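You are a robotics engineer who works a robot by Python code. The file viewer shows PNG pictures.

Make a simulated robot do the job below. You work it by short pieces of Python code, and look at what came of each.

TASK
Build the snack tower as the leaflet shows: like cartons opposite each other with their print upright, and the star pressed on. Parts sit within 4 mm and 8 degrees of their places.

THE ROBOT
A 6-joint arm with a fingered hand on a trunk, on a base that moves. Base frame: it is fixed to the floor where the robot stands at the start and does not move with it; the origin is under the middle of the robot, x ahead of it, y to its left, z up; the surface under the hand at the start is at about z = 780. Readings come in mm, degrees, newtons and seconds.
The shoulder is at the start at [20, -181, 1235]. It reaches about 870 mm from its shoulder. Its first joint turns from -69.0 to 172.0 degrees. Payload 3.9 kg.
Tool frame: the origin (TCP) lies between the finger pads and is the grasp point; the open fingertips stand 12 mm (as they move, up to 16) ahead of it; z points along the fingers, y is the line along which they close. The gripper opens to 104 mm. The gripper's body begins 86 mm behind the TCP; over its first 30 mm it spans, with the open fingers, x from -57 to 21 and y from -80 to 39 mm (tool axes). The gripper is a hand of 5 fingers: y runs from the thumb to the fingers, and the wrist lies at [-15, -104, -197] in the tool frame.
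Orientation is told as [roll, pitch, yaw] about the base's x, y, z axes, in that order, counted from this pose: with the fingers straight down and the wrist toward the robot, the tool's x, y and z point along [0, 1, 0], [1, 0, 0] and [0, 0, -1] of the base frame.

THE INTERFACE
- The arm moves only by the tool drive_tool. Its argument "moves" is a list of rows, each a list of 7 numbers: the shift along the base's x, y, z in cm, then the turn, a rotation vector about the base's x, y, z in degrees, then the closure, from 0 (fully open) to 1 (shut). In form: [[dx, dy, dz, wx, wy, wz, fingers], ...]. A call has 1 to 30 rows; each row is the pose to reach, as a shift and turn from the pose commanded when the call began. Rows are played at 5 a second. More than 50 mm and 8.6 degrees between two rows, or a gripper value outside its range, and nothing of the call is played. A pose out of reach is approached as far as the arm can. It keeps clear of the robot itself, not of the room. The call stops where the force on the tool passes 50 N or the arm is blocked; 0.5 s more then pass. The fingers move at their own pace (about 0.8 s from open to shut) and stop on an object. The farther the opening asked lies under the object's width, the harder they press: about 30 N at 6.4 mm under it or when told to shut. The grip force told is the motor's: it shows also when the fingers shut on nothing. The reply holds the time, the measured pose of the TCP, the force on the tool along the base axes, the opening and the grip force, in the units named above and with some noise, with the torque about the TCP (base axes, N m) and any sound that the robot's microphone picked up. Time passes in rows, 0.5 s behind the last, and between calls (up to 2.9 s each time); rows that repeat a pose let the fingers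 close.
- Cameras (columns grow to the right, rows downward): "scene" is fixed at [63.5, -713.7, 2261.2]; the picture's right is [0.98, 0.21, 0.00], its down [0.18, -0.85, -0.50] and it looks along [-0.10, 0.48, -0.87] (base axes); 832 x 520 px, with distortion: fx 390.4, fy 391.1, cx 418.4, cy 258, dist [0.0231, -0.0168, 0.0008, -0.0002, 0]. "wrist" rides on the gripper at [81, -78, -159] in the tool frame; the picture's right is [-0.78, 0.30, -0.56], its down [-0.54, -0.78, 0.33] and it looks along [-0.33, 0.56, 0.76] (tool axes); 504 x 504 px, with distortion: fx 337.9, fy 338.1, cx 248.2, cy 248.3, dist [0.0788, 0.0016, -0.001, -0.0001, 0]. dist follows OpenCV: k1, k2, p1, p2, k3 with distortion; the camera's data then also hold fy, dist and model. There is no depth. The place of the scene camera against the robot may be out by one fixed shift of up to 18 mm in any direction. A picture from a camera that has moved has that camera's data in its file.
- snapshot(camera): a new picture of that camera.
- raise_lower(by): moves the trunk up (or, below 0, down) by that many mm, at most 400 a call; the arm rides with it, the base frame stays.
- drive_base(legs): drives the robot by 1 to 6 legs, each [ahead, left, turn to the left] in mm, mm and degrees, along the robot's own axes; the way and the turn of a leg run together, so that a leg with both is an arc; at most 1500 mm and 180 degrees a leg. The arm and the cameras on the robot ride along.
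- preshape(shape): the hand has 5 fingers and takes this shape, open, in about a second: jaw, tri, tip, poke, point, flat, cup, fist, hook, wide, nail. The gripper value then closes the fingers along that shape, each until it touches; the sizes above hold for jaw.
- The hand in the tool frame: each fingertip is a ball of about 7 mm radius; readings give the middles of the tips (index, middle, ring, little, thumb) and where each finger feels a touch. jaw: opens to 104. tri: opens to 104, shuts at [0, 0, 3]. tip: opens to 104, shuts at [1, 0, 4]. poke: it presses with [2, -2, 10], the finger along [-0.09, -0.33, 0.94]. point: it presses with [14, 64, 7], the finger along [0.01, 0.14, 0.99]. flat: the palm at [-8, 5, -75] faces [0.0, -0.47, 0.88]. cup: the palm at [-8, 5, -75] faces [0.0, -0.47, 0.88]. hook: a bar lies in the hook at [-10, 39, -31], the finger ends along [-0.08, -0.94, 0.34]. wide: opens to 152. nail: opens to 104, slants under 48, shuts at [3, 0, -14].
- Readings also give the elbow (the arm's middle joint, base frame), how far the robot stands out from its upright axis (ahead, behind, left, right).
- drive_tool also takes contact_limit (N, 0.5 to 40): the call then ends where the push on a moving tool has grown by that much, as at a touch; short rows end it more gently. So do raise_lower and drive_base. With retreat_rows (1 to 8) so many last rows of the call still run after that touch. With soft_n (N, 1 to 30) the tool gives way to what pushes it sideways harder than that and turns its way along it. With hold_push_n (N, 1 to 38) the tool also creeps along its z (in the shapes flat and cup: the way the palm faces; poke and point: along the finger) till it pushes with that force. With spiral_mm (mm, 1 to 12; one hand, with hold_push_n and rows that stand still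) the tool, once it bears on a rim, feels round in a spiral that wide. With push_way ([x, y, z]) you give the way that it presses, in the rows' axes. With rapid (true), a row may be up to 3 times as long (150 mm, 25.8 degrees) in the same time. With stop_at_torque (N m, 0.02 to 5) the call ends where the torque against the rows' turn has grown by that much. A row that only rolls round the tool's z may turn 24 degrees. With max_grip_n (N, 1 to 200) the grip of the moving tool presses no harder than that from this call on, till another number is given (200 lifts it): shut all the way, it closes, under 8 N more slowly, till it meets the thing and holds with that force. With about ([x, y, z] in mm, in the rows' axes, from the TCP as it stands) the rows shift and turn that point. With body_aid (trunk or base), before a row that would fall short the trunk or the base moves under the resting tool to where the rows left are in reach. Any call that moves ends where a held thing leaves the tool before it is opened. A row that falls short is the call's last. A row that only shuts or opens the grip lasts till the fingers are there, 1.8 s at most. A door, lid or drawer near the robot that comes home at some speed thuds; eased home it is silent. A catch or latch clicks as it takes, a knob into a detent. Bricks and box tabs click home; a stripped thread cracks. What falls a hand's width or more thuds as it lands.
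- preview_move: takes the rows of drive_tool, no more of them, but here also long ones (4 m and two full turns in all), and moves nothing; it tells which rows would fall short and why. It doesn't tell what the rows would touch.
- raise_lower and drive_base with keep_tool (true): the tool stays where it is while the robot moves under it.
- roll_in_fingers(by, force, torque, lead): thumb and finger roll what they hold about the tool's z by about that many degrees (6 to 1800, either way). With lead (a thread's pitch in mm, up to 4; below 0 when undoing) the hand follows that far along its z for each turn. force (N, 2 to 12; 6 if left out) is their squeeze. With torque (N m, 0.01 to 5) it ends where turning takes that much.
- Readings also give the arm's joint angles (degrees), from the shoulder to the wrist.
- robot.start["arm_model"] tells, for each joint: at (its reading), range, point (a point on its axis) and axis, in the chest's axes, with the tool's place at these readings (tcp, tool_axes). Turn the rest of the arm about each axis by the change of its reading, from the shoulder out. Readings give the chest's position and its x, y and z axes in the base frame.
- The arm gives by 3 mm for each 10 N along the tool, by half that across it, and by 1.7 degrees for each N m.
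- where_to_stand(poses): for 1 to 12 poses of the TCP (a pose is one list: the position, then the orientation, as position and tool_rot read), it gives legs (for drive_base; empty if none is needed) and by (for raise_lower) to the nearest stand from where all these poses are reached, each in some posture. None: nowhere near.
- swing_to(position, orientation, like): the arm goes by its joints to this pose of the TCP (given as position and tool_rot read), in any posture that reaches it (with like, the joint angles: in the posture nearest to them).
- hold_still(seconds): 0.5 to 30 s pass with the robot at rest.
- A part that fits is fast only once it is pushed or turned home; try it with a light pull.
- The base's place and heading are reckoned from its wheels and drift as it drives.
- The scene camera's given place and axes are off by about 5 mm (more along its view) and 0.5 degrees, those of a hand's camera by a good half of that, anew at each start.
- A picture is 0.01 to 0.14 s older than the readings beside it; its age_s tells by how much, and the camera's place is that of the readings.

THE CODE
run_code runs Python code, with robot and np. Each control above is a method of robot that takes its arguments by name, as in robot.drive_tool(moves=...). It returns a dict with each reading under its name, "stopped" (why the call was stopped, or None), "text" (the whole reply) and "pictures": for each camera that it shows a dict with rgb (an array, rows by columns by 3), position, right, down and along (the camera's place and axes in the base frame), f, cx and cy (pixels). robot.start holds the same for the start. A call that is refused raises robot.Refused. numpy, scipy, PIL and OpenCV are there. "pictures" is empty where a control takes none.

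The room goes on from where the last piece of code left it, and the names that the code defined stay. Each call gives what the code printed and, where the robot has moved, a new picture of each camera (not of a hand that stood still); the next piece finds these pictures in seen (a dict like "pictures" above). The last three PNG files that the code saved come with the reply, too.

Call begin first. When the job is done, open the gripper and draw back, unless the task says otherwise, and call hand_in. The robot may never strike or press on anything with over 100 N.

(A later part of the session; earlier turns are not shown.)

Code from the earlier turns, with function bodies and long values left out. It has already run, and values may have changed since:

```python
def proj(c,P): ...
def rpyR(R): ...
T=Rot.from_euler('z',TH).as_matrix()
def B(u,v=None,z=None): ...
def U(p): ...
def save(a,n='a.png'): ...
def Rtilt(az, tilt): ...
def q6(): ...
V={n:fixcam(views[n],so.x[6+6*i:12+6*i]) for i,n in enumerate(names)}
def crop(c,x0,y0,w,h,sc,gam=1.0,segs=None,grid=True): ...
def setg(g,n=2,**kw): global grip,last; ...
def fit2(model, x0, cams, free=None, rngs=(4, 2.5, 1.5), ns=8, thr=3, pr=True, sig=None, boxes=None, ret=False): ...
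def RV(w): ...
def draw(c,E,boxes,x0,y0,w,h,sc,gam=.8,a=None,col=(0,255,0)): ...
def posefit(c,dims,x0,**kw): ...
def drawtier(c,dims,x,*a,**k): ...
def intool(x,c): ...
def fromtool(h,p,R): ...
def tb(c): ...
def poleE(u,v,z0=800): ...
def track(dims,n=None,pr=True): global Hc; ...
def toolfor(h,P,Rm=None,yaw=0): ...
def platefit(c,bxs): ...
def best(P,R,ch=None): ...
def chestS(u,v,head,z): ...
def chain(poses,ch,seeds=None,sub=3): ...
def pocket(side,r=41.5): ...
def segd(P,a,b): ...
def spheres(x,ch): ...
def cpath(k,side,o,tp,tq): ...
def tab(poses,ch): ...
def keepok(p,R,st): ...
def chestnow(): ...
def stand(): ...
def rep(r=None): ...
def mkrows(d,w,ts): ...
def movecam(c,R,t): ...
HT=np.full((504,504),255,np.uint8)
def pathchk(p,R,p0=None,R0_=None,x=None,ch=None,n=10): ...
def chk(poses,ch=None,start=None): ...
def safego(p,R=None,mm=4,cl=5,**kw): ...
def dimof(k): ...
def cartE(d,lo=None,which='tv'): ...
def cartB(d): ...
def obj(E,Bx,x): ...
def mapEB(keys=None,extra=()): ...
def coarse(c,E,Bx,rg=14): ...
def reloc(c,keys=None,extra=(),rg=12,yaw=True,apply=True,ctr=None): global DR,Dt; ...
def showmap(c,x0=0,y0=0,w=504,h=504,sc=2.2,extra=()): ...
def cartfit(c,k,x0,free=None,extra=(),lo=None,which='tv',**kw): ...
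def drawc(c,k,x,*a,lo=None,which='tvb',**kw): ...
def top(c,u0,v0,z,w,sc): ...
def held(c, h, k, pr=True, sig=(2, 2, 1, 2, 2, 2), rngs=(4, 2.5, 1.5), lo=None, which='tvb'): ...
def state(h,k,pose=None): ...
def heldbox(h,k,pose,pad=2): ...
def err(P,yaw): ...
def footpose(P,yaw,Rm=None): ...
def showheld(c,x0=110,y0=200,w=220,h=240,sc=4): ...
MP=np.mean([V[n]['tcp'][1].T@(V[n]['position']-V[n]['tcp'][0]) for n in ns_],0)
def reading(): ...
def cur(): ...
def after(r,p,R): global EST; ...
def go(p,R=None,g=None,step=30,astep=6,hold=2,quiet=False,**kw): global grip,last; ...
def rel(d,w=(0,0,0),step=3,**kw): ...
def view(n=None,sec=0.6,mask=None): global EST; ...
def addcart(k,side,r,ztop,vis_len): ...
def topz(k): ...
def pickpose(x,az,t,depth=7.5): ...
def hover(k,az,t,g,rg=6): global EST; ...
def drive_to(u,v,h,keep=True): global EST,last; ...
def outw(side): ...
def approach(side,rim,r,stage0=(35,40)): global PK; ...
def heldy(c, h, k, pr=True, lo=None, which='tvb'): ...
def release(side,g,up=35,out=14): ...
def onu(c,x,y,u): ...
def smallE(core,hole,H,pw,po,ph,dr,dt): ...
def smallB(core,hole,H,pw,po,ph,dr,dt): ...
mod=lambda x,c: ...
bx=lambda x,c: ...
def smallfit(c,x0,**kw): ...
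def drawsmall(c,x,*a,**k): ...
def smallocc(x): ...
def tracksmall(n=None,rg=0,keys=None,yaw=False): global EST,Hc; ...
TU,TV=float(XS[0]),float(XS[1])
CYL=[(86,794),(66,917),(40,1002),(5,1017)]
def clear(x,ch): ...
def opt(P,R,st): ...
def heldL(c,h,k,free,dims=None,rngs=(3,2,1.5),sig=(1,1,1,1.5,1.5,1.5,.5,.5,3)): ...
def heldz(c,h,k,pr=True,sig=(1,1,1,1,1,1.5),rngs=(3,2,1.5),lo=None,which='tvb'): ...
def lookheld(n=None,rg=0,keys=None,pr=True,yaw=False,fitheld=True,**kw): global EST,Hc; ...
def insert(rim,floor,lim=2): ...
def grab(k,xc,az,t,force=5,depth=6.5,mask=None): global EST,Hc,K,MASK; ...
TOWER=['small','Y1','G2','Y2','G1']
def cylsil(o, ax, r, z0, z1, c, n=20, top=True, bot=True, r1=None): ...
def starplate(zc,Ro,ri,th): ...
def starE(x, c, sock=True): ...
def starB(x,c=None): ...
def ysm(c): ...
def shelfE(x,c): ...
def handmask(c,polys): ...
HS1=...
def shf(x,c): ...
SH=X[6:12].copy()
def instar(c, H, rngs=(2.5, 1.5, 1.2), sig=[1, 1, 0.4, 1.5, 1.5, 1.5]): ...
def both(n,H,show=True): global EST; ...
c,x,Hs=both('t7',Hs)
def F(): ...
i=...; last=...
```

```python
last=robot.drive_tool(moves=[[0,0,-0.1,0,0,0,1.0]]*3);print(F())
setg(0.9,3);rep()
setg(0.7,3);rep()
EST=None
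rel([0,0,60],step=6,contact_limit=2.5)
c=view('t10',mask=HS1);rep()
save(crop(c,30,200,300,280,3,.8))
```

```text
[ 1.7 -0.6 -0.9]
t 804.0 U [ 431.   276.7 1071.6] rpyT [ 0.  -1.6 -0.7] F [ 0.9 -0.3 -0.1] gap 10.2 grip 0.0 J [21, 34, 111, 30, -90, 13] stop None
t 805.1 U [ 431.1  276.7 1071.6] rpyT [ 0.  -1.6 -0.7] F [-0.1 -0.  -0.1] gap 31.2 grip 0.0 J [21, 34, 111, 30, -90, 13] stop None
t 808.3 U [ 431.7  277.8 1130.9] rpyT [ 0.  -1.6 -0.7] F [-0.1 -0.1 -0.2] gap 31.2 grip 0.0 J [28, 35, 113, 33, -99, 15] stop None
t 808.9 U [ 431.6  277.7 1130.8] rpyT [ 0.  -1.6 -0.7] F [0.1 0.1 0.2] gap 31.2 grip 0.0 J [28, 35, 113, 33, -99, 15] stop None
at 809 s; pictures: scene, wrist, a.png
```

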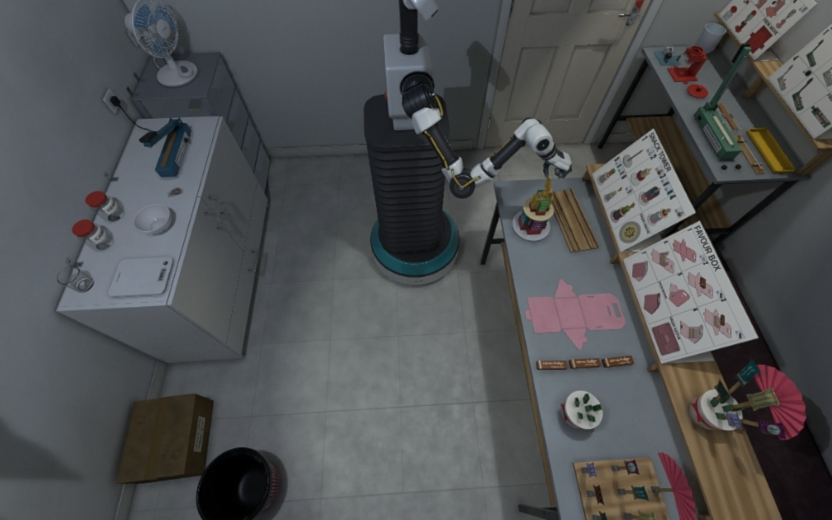

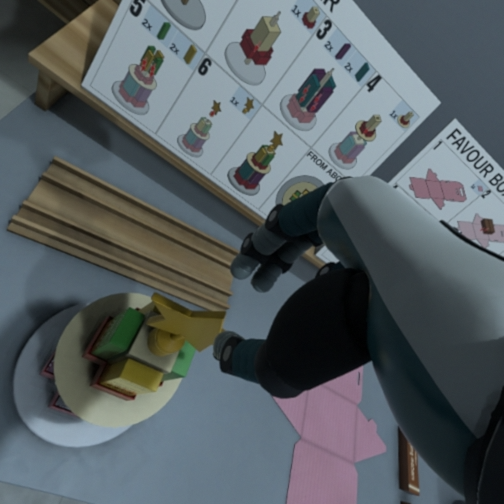

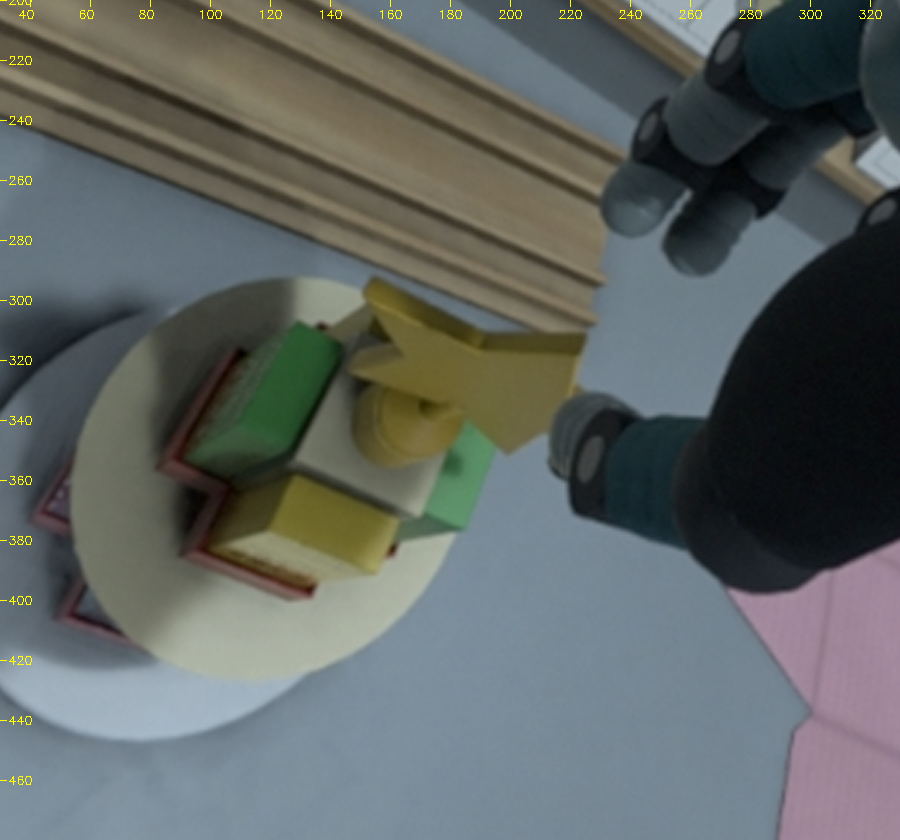

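```python
CYL=CYL+[(43,1108)]
reloc(c,TOWER,rg=0,yaw=False,extra=starB(np.r_[432.7,277.8,1002.3,0,0,0,SH]));EST=c['tcp']
XS=fit2(starE,np.r_[432.7,277.8,1002.3,0,0,0,SH],[c],free=[0,1,3,4,5],boxes=starB,rngs=(2,1.5,1.2))
for n in list(V)[-45:]:
    if 'tcp' in V[n]: print(n,U(V[n]['tcp'][0]),rpyR(T.T@V[n]['tcp'][1]),'cam',U(V[n]['position']),np.round(proj(V[n],B(TU,TV,950))[0]))
```

```text
[-0.74, -0.41, 1.32, 0.0] n 416 med 0.24 sd [0.05, 0.05, 0.23]
[432.9, 277.53, 1002.3, 0.05, -0.03, -0.86, 62.57, 41.12, 20.77, 5.56, 11.99, 21.59] n 163 med 0.28 sd [0.07, 0.08, 0.09, 0.1, 0.2]
g2 [432.9 464.2 910.9] [35.1  0.1  0.9] cam [ 351.7  438.6 1086.7] [795. 428.]
t1 [ 449.5  239.1 1116.4] [ 0.1 -1.8 -0.4] cam [ 364.   319.5 1272.2] [ 95. 348.]
t2 [ 443.   255.9 1095.4] [-0.4 -1.7  0.2] cam [ 357.   337.  1250.6] [123. 344.]
t3 [ 472.3  275.5 1094.7] [-0.3 -2.1 -0.3] cam [ 385.7  357.  1249.4] [126. 391.]
s1 [682.2  -4.7 902.2] [-0.   0.2  3.3] cam [ 597.    70.8 1060.6] [3476. -217.]
p1 [ 576.4  285.  1042.6] [ 15.1   0.  -19.3] cam [ 512.2  345.1 1216.2] [203. 618.]
h1 [653.4 423.9 927.2] [ 10.    0.  -83.3] cam [ 695.   510.3 1095.2] [559. 297.]
k0 [591.8 258.3 860.9] [  5.   -0.1 -84.6] cam [ 649.8  345.6 1025.5] [676. 528.]
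k1 [592.  259.  890.4] [  5.1  -0.  -84.5] cam [ 649.6  346.4 1055.1] [571. 504.]
k2 [ 546.3  214.2 1039.8] [10.4 -0.4 80.4] cam [ 482.9  141.3 1209.3] [ 78. 223.]
a1 [ 520.4  241.3 1000.5] [10.1 -0.2 79.9] cam [ 455.6  169.8 1170.1] [103. 240.]
q0 [479.  377.  995.4] [-24.9   0.3  28.4] cam [ 341.9  461.2 1105.7] [189. 491.]
q1 [ 435.4  221.4 1030.7] [4.6 2.  0.5] cam [ 359.4  288.  1197.5] [123. 296.]
q2 [ 434.5  246.6 1024.5] [4.2 1.6 0.9] cam [ 356.7  313.7 1190.4] [158. 310.]
q3 [ 434.   250.9 1016. ] [ 4.9  0.7 -1. ] cam [ 355.9  318.5 1181.5] [167. 312.]
a2 [439.8 370.7 999.7] [-25.1   0.1   0.3] cam [ 358.  510. 1109.] [245. 373.]
w [ 449.4  183.9 1035.9] [ 4.9 -0.1  0.6] cam [ 367.1  249.3 1200.2] [ 55. 294.]
z0 [ 527.3 -568.2 1101.2] [10.3  0.3  7.9] cam [ 440.8 -529.2 1271.6] [-6741. -2567.]
z1 [ 559.7 -517.5 1080.4] [  5.1  -0.1 -49.9] cam [ 557.7 -412.7 1244.9] [ 2659. -1376.]
z2 [ 559.5 -598.7 1089.9] [ 5.2 -0.  40.1] cam [ 455.1 -601.1 1254.7] [-506. -648.]
z3 [ 625.7 -516.4  911.2] [6.3 0.  1.8] cam [ 542.5 -456.7 1077.3] [9928. 3668.]
z4 [ 625.  -518.1  854.1] [5.8 0.  1.8] cam [ 541.8 -457.1 1019.6] [3636. 1631.]
z5 [ 625.1 -518.6  881.5] [ 5.8 -0.1  1.9] cam [ 541.4 -457.6 1046.8] [5216. 2166.]
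y0 [ 425.1  139.2 1125.1] [ 6.1  0.1 -1.3] cam [ 345.4  203.8 1291. ] [ 16. 281.]
y1 [ 435.   199.5 1107.9] [ 6.4 -0.4 -0.2] cam [ 352.7  261.9 1273.3] [ 83. 316.]
y2 [ 434.   278.  1100.6] [ 5.4 -0.7  0.1] cam [ 350.5  342.9 1264.5] [165. 350.]
y3 [ 434.3  278.9 1006. ] [ 5.4 -0.7  0.1] cam [ 351.   343.8 1170. ] [207. 329.]
y4 [434.4 278.3 991.8] [ 6.3 -0.7  0.1] cam [ 350.9  340.7 1156.8] [215. 325.]
a3 [ 539.4  229.4 1038. ] [ 0.3 -0.  89.8] cam [ 459.8  148.4 1196.6] [ 85. 204.]
sa [588.5 -60.3 919.9] [10.2  0.1  0.1] cam [ 507.4   -9.5 1089.9] [-2016687.  -110224.]
sb [609.5 -19.3 889.3] [-20.    0.1  75.1] cam [ 463.6  -64.2 1010.7] [ 199. -754.]
sc [638.2 -27.6 929.7] [ 15.1   0.2 -60. ] cam [ 629.1   60.4 1103.5] [  66031. -257279.]
s2 [679.3  -5.4 866.6] [0.1 0.  3.5] cam [ 593.2   69.2 1025. ] [1685.  118.]
s3 [682.   -6.6 846. ] [0.2 0.1 3.6] cam [ 596.2   67.9 1004.5] [1261.  175.]
s4 [682.   -6.5 846. ] [0.2 0.1 3.6] cam [ 596.1   68.  1004.6] [1263.  175.]
s5 [682.8  -7.  865.3] [ 0.1 -0.1  3.5] cam [ 596.6   67.8 1023.5] [1597.  120.]
s6 [672.3  -6.7 926.3] [ 0.1 -0.1  3.5] cam [ 586.1   68.  1084.6] [11783. -1260.]
t0 [ 472.3  145.8 1125.2] [ -0.3  -0.3 -10.4] cam [ 406.1  240.3 1282.4] [-63. 356.]
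t4 [ 432.1  276.8 1089. ] [-0.2 -1.6 -0.2] cam [ 346.7  357.9 1244.5] [154. 341.]
t5 [ 431.8  277.7 1086.9] [-0.1 -1.6 -0.7] cam [ 347.2  359.1 1242.7] [156. 341.]
t6 [ 431.9  278.  1077.6] [-0.1 -1.7 -0.9] cam [ 347.3  359.8 1233.2] [160. 340.]
t7 [ 432.2  277.2 1069.4] [-0.1 -1.7 -0.7] cam [ 347.3  358.8 1224.9] [163. 338.]
t8 [ 432.4  277.2 1068.7] [-0.2 -1.8 -0.8] cam [ 347.3  359.  1224. ] [163. 339.]
t9 [ 432.6  277.  1069.8] [-0.2 -1.7 -0.8] cam [ 347.9  358.8 1225.3] [162. 339.]
t10 [ 432.5  277.8 1130.2] [-0.2 -1.6 -0.9] cam [ 348.   359.7 1285.7] [139. 349.]
at 809 s; pictures: none, as the robot has not moved
```

```python
for P,az,t in [((450,430,1040),90,-30),((470,430,1030),80,-40),((470,440,1020),70,-45),((440,430,1000),90,-40)]:
    R=Rtilt(az,t);cam=U(B(*P)+R@MP);al=T.T@R@np.array([-.33,.56,.76]);d=np.array([TU,TV,950])-cam
    print(P,az,t,'cam',cam,'off-axis',np.round(np.degrees(np.arccos(al@d/np.linalg.norm(d)))),'tool dir',np.round(R.T@T@d/np.linalg.norm(d),2))
    chk([(B(450,370,1140),Rtilt(90,-10)),(B(P[0],P[1],1100),R),(B(*P),R)])
```

```text
(450, 430, 1040) 90 -30 cam [ 368.7  578.5 1136.9] off-axis 24.0 tool dir [-0.5  0.2  0.9]
  -> [ 450.  370. 1140.] margin 6 clear [47.0, 356.0, 259.0] [38, 4, 108, -6, -109, -6]
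  -> [ 450.  430. 1100.] margin 4 clear [75.0, 333.0, 252.0] [31, -19, 99, -44, -88, -20]
  -> [ 450.  430. 1040.] margin 4 clear [89.0, 300.0, 231.0] [25, -18, 97, -43, -80, -15]
(470, 430, 1030) 80 -40 cam [ 418.3  604.7 1099.6] off-axis 23.0 tool dir [-0.4  0.2  0.9]
  -> [ 450.  370. 1140.] margin 6 clear [47.0, 356.0, 259.0] [38, 4, 108, -6, -109, -6]
  -> [ 470.  430. 1100.] margin 2 clear [76.0, 310.0, 261.0] [35, -21, 84, -60, -84, -9]
  -> [ 470.  430. 1030.] margin 2 clear [103.0, 273.0, 245.0] [29, -19, 79, -60, -77, -1]
(470, 440, 1020) 70 -45 cam [ 451.3  626.2 1075.2] off-axis 18.0 tool dir [-0.4  0.3  0.9]
  -> [ 450.  370. 1140.] margin 6 clear [47.0, 356.0, 259.0] [38, 4, 108, -6, -109, -6]
  -> [ 470.  440. 1100.] margin 1 clear [77.0, 305.0, 262.0] [39, -22, 72, -70, -89, 3]
  -> [ 470.  440. 1020.] margin 2 clear [115.0, 261.0, 252.0] [33, -20, 66, -70, -82, 13]
(440, 430, 1000) 90 -40 cam [ 358.7  593.1 1069.6] off-axis 22.0 tool dir [-0.5  0.2  0.8]
  -> [ 450.  370. 1140.] margin 6 clear [47.0, 356.0, 259.0] [38, 4, 108, -6, -109, -6]
  -> [ 440.  430. 1100.] margin -1 clear [76.0, 340.0, 249.0] [28, -24, 98, -56, -81, -23]
  -> [ 440.  430. 1000.] margin -1 clear [98.0, 280.0, 220.0] [18, -21, 91, -56, -69, -12]
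at 809 s; pictures: none, as the robot has not moved
```

```python
for st in [(-93,720,2),(-93,760,5),(-110,780,5)]:
    print(st)
    for P,az,t in [((432,278,1132),90,0),((450,370,1130),90,-10),((470,430,1100),80,-40),((470,430,1020),80,-40)]:
        print('   ',P,opt(P,Rtilt(az,t),st))
```

```text
(-93, 720, 2)
    (432, 278, 1132) m27 c[49, 368] J[28, 50, 101, 48, -88, 10]
    (450, 370, 1130) m12 c[66, 351] J[35, 23, 106, 14, -103, 0]
    (470, 430, 1100) m15 c[116, 310] J[35, -8, 88, -47, -86, -12]
    (470, 430, 1020) m16 c[103, 266] J[28, -7, 82, -47, -77, -4]
(-93, 760, 5)
    (432, 278, 1132) m39 c[49, 368] J[19, 66, 97, 61, -76, 12]
    (450, 370, 1130) m18 c[66, 351] J[29, 38, 106, 27, -97, 7]
    (470, 430, 1100) m25 c[116, 310] J[33, 2, 92, -38, -89, -12]
    (470, 430, 1020) m25 c[103, 266] J[26, 2, 86, -39, -80, -4]
(-110, 780, 5)
    (432, 278, 1132) m35 c[49, 368] J[28, 59, 89, 56, -80, 4]
    (450, 370, 1130) m20 c[66, 351] J[32, 38, 100, 28, -95, 4]
    (470, 430, 1100) m28 c[116, 310] J[36, 5, 87, -35, -87, -11]
    (470, 430, 1020) m28 c[103, 266] J[29, 5, 82, -36, -78, -3]
at 809 s; pictures: none, as the robot has not moved
```

```python
safego(B(445,280,1142),Rtilt(90,0),quiet=True)
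safego(B(520,310,1142),Rtilt(90,0))
drive_to(-93,750,5,keep=True)
chk([(B(500,390,1135),Rtilt(90,-12)),(B(480,440,1100),Rtilt(80,-40)),(B(480,440,1020),Rtilt(80,-40))])
```

```text
t 811.0 U [ 519.6  309.1 1141.6] rpyT [0.1 0.  0.1] F [ 0.6  0.  -0.1] gap 31.2 grip 0.1 J [46, 18, 90, 17, -99, 1] stop None
keep margin 18 [ 59.6 296.4 314.1] [ 46.4  37.6  77.9  34.1 -89.6  -3.3]
t 814.0 U [ 520.   308.7 1141.4] rpyT [0.2 0.  0.2] F [ 1.1 -0.1 -0.3] gap 31.2 grip 0.1 J [45, 38, 81, 35, -91, -2] stop None
stand [-87.9 751.2   4.6]
  -> [ 500.  390. 1135.] margin 16 clear [59.0, 298.0, 289.0] [40, 24, 96, 11, -99, -3]
  -> [ 480.  440. 1100.] margin 16 clear [90.0, 301.0, 248.0] [34, -1, 90, -42, -88, -11]
  -> [ 480.  440. 1020.] margin 22 clear [116.0, 258.0, 224.0] [28, -1, 84, -43, -79, -3]
at 814 s; pictures: scene, wrist
```

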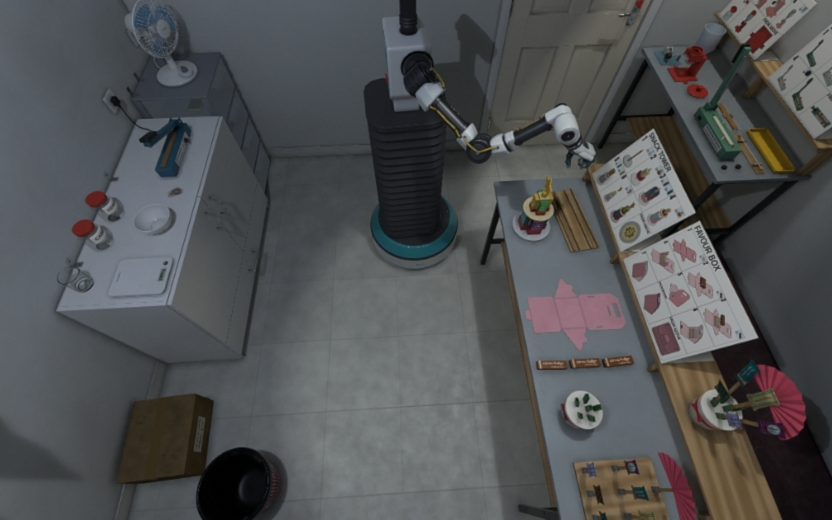

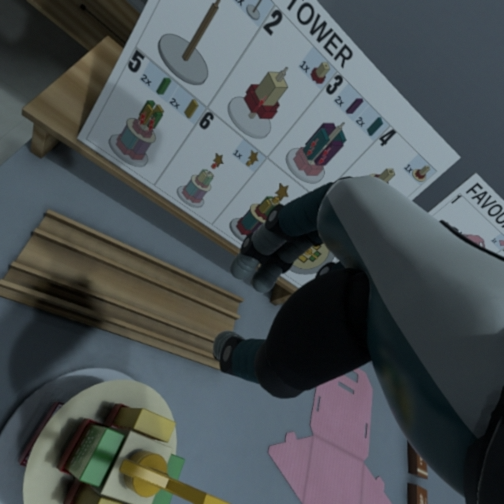

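```python
safego(B(500,390,1135),Rtilt(90,-12),quiet=True)
safego(B(480,440,1100),Rtilt(80,-40),quiet=True)
safego(B(480,440,1020),Rtilt(80,-40))
c=view('fin1',mask=HS1)
reloc(c,None,rg=15,extra=starB(XS))
a=showmap(c,0,100,400,400,2.4);a=draw(c,starE(XS,c),starB(XS),0,100,400,400,2.4,a=a,col=(255,0,255))
save(np.hstack([crop(c,0,100,400,400,2.4,.7),a]))
```

```text
t 818.6 U [ 479.4  440.7 1019.5] rpyT [-39.9   0.4  -9.9] F [ 0.2  0.3 -0.3] gap 31.2 grip 0.1 J [27, -2, 85, -43, -80, -4] stop None
[1.34, 0.68, 1.07, 0.42] n 630 med 0.36 sd [0.04, 0.12, 0.08, 0.1]
at 819 s; pictures: scene, wrist, a.png
```

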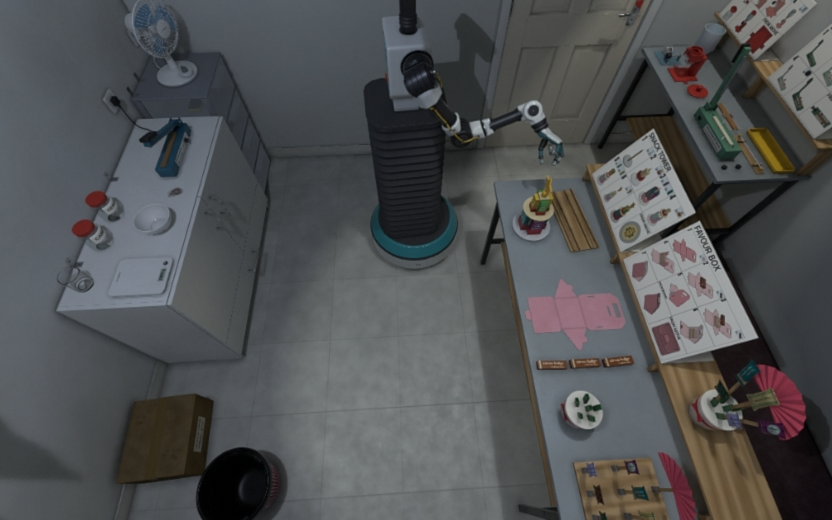

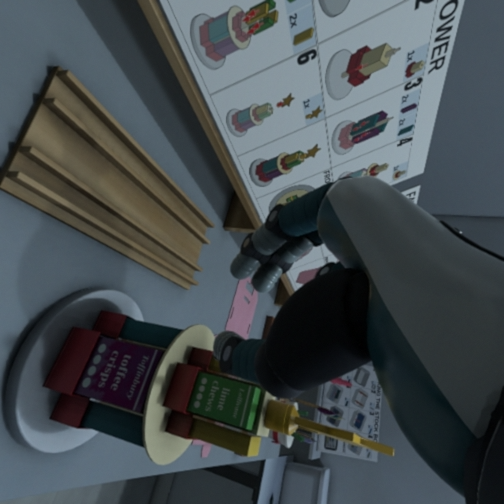

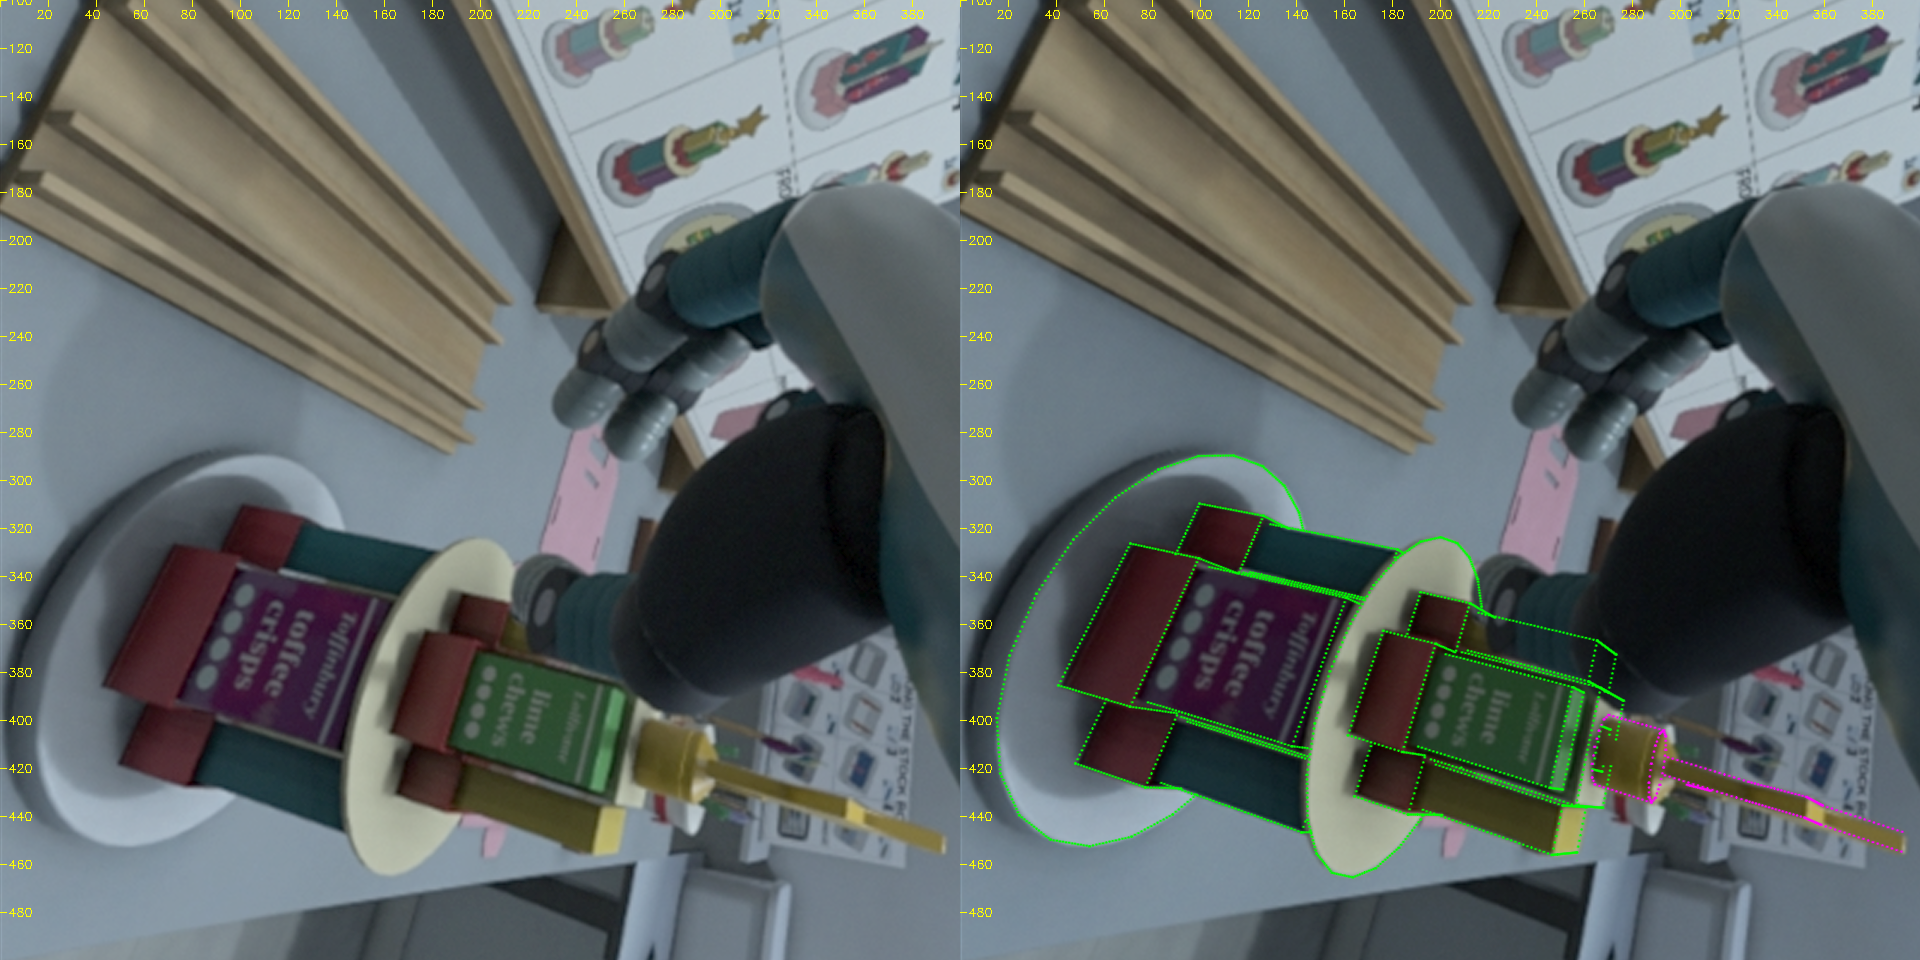

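```python
XS2=fit2(starE,XS,[c],free=[0,2,4],boxes=starB,rngs=(2,1.5,1.2))
EST=c['tcp']
safego(B(500,480,1060),Rtilt(80,-40),quiet=True)
setg(0.0,4);rep()
robot.hold_still(seconds=2)
c2=view('fin2',mask=HT)
print('clear',clear(q6(),chestnow()))
save(np.rot90(crop(c2,0,250,420,254,3,.7,grid=False)))
save(np.rot90(crop(c,230,380,110,90,8,.7,grid=False)),'b.png')
```

```text
[432.3, 277.53, 1003.23, 0.05, -0.01, -0.86, 62.57, 41.12, 20.77, 5.56, 11.99, 21.59] n 163 med 0.3 sd [0.16, 0.06, 0.12]
t 826.0 U [ 498.7  479.4 1059.5] rpyT [-40.2   0.1 -10.1] F [-0.   0.1  0. ] gap 97.8 grip 0.1 J [34, -7, 82, -48, -82, -5] stop None
clear [162.  267.7 247.1]
at 829 s; pictures: scene, wrist, a.png, b.png
```

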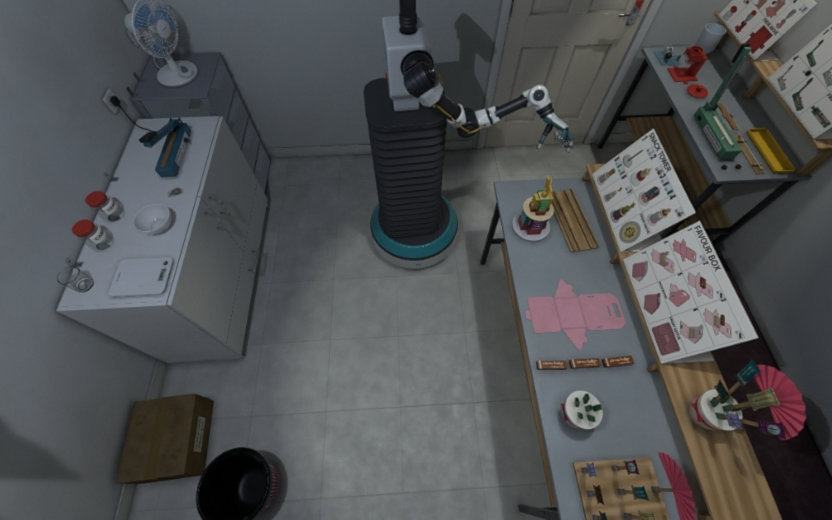

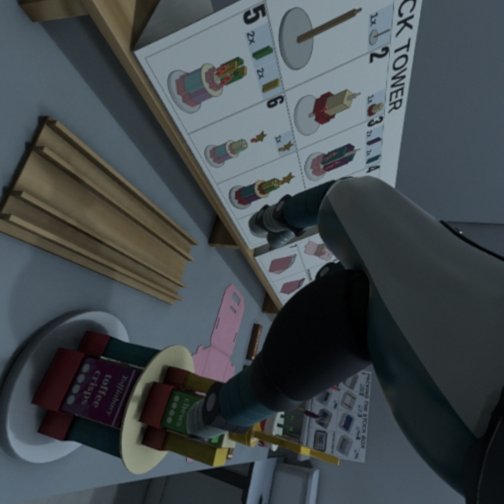

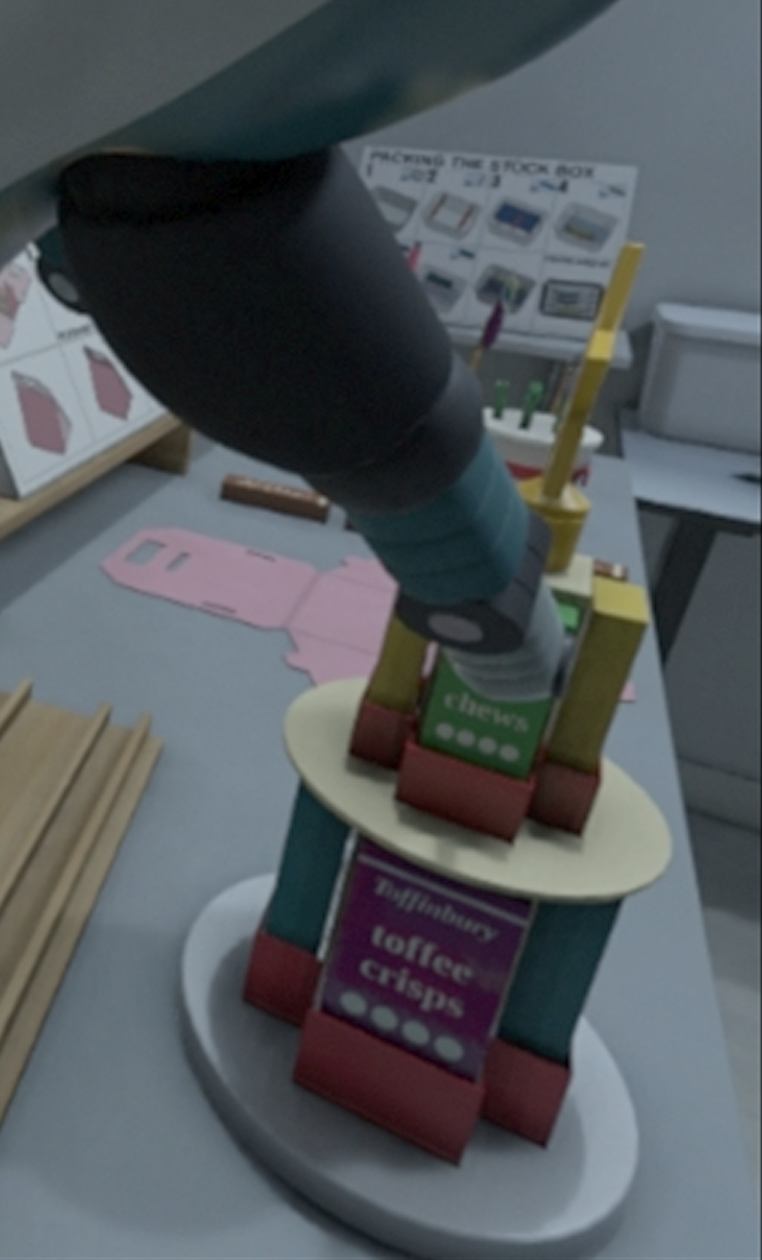

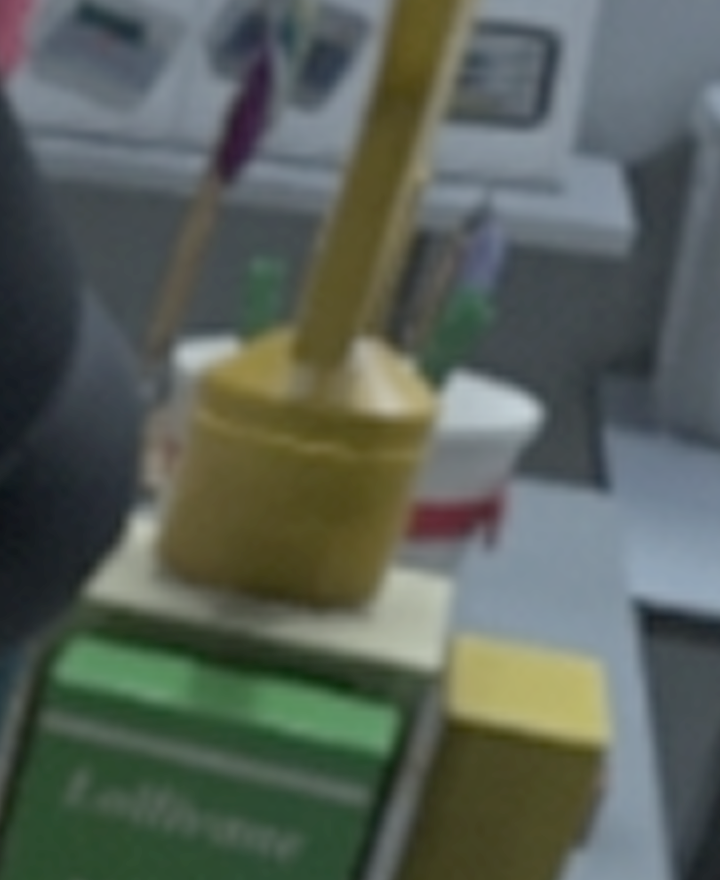

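Request:
hand_in()

```text
Handed in.
```

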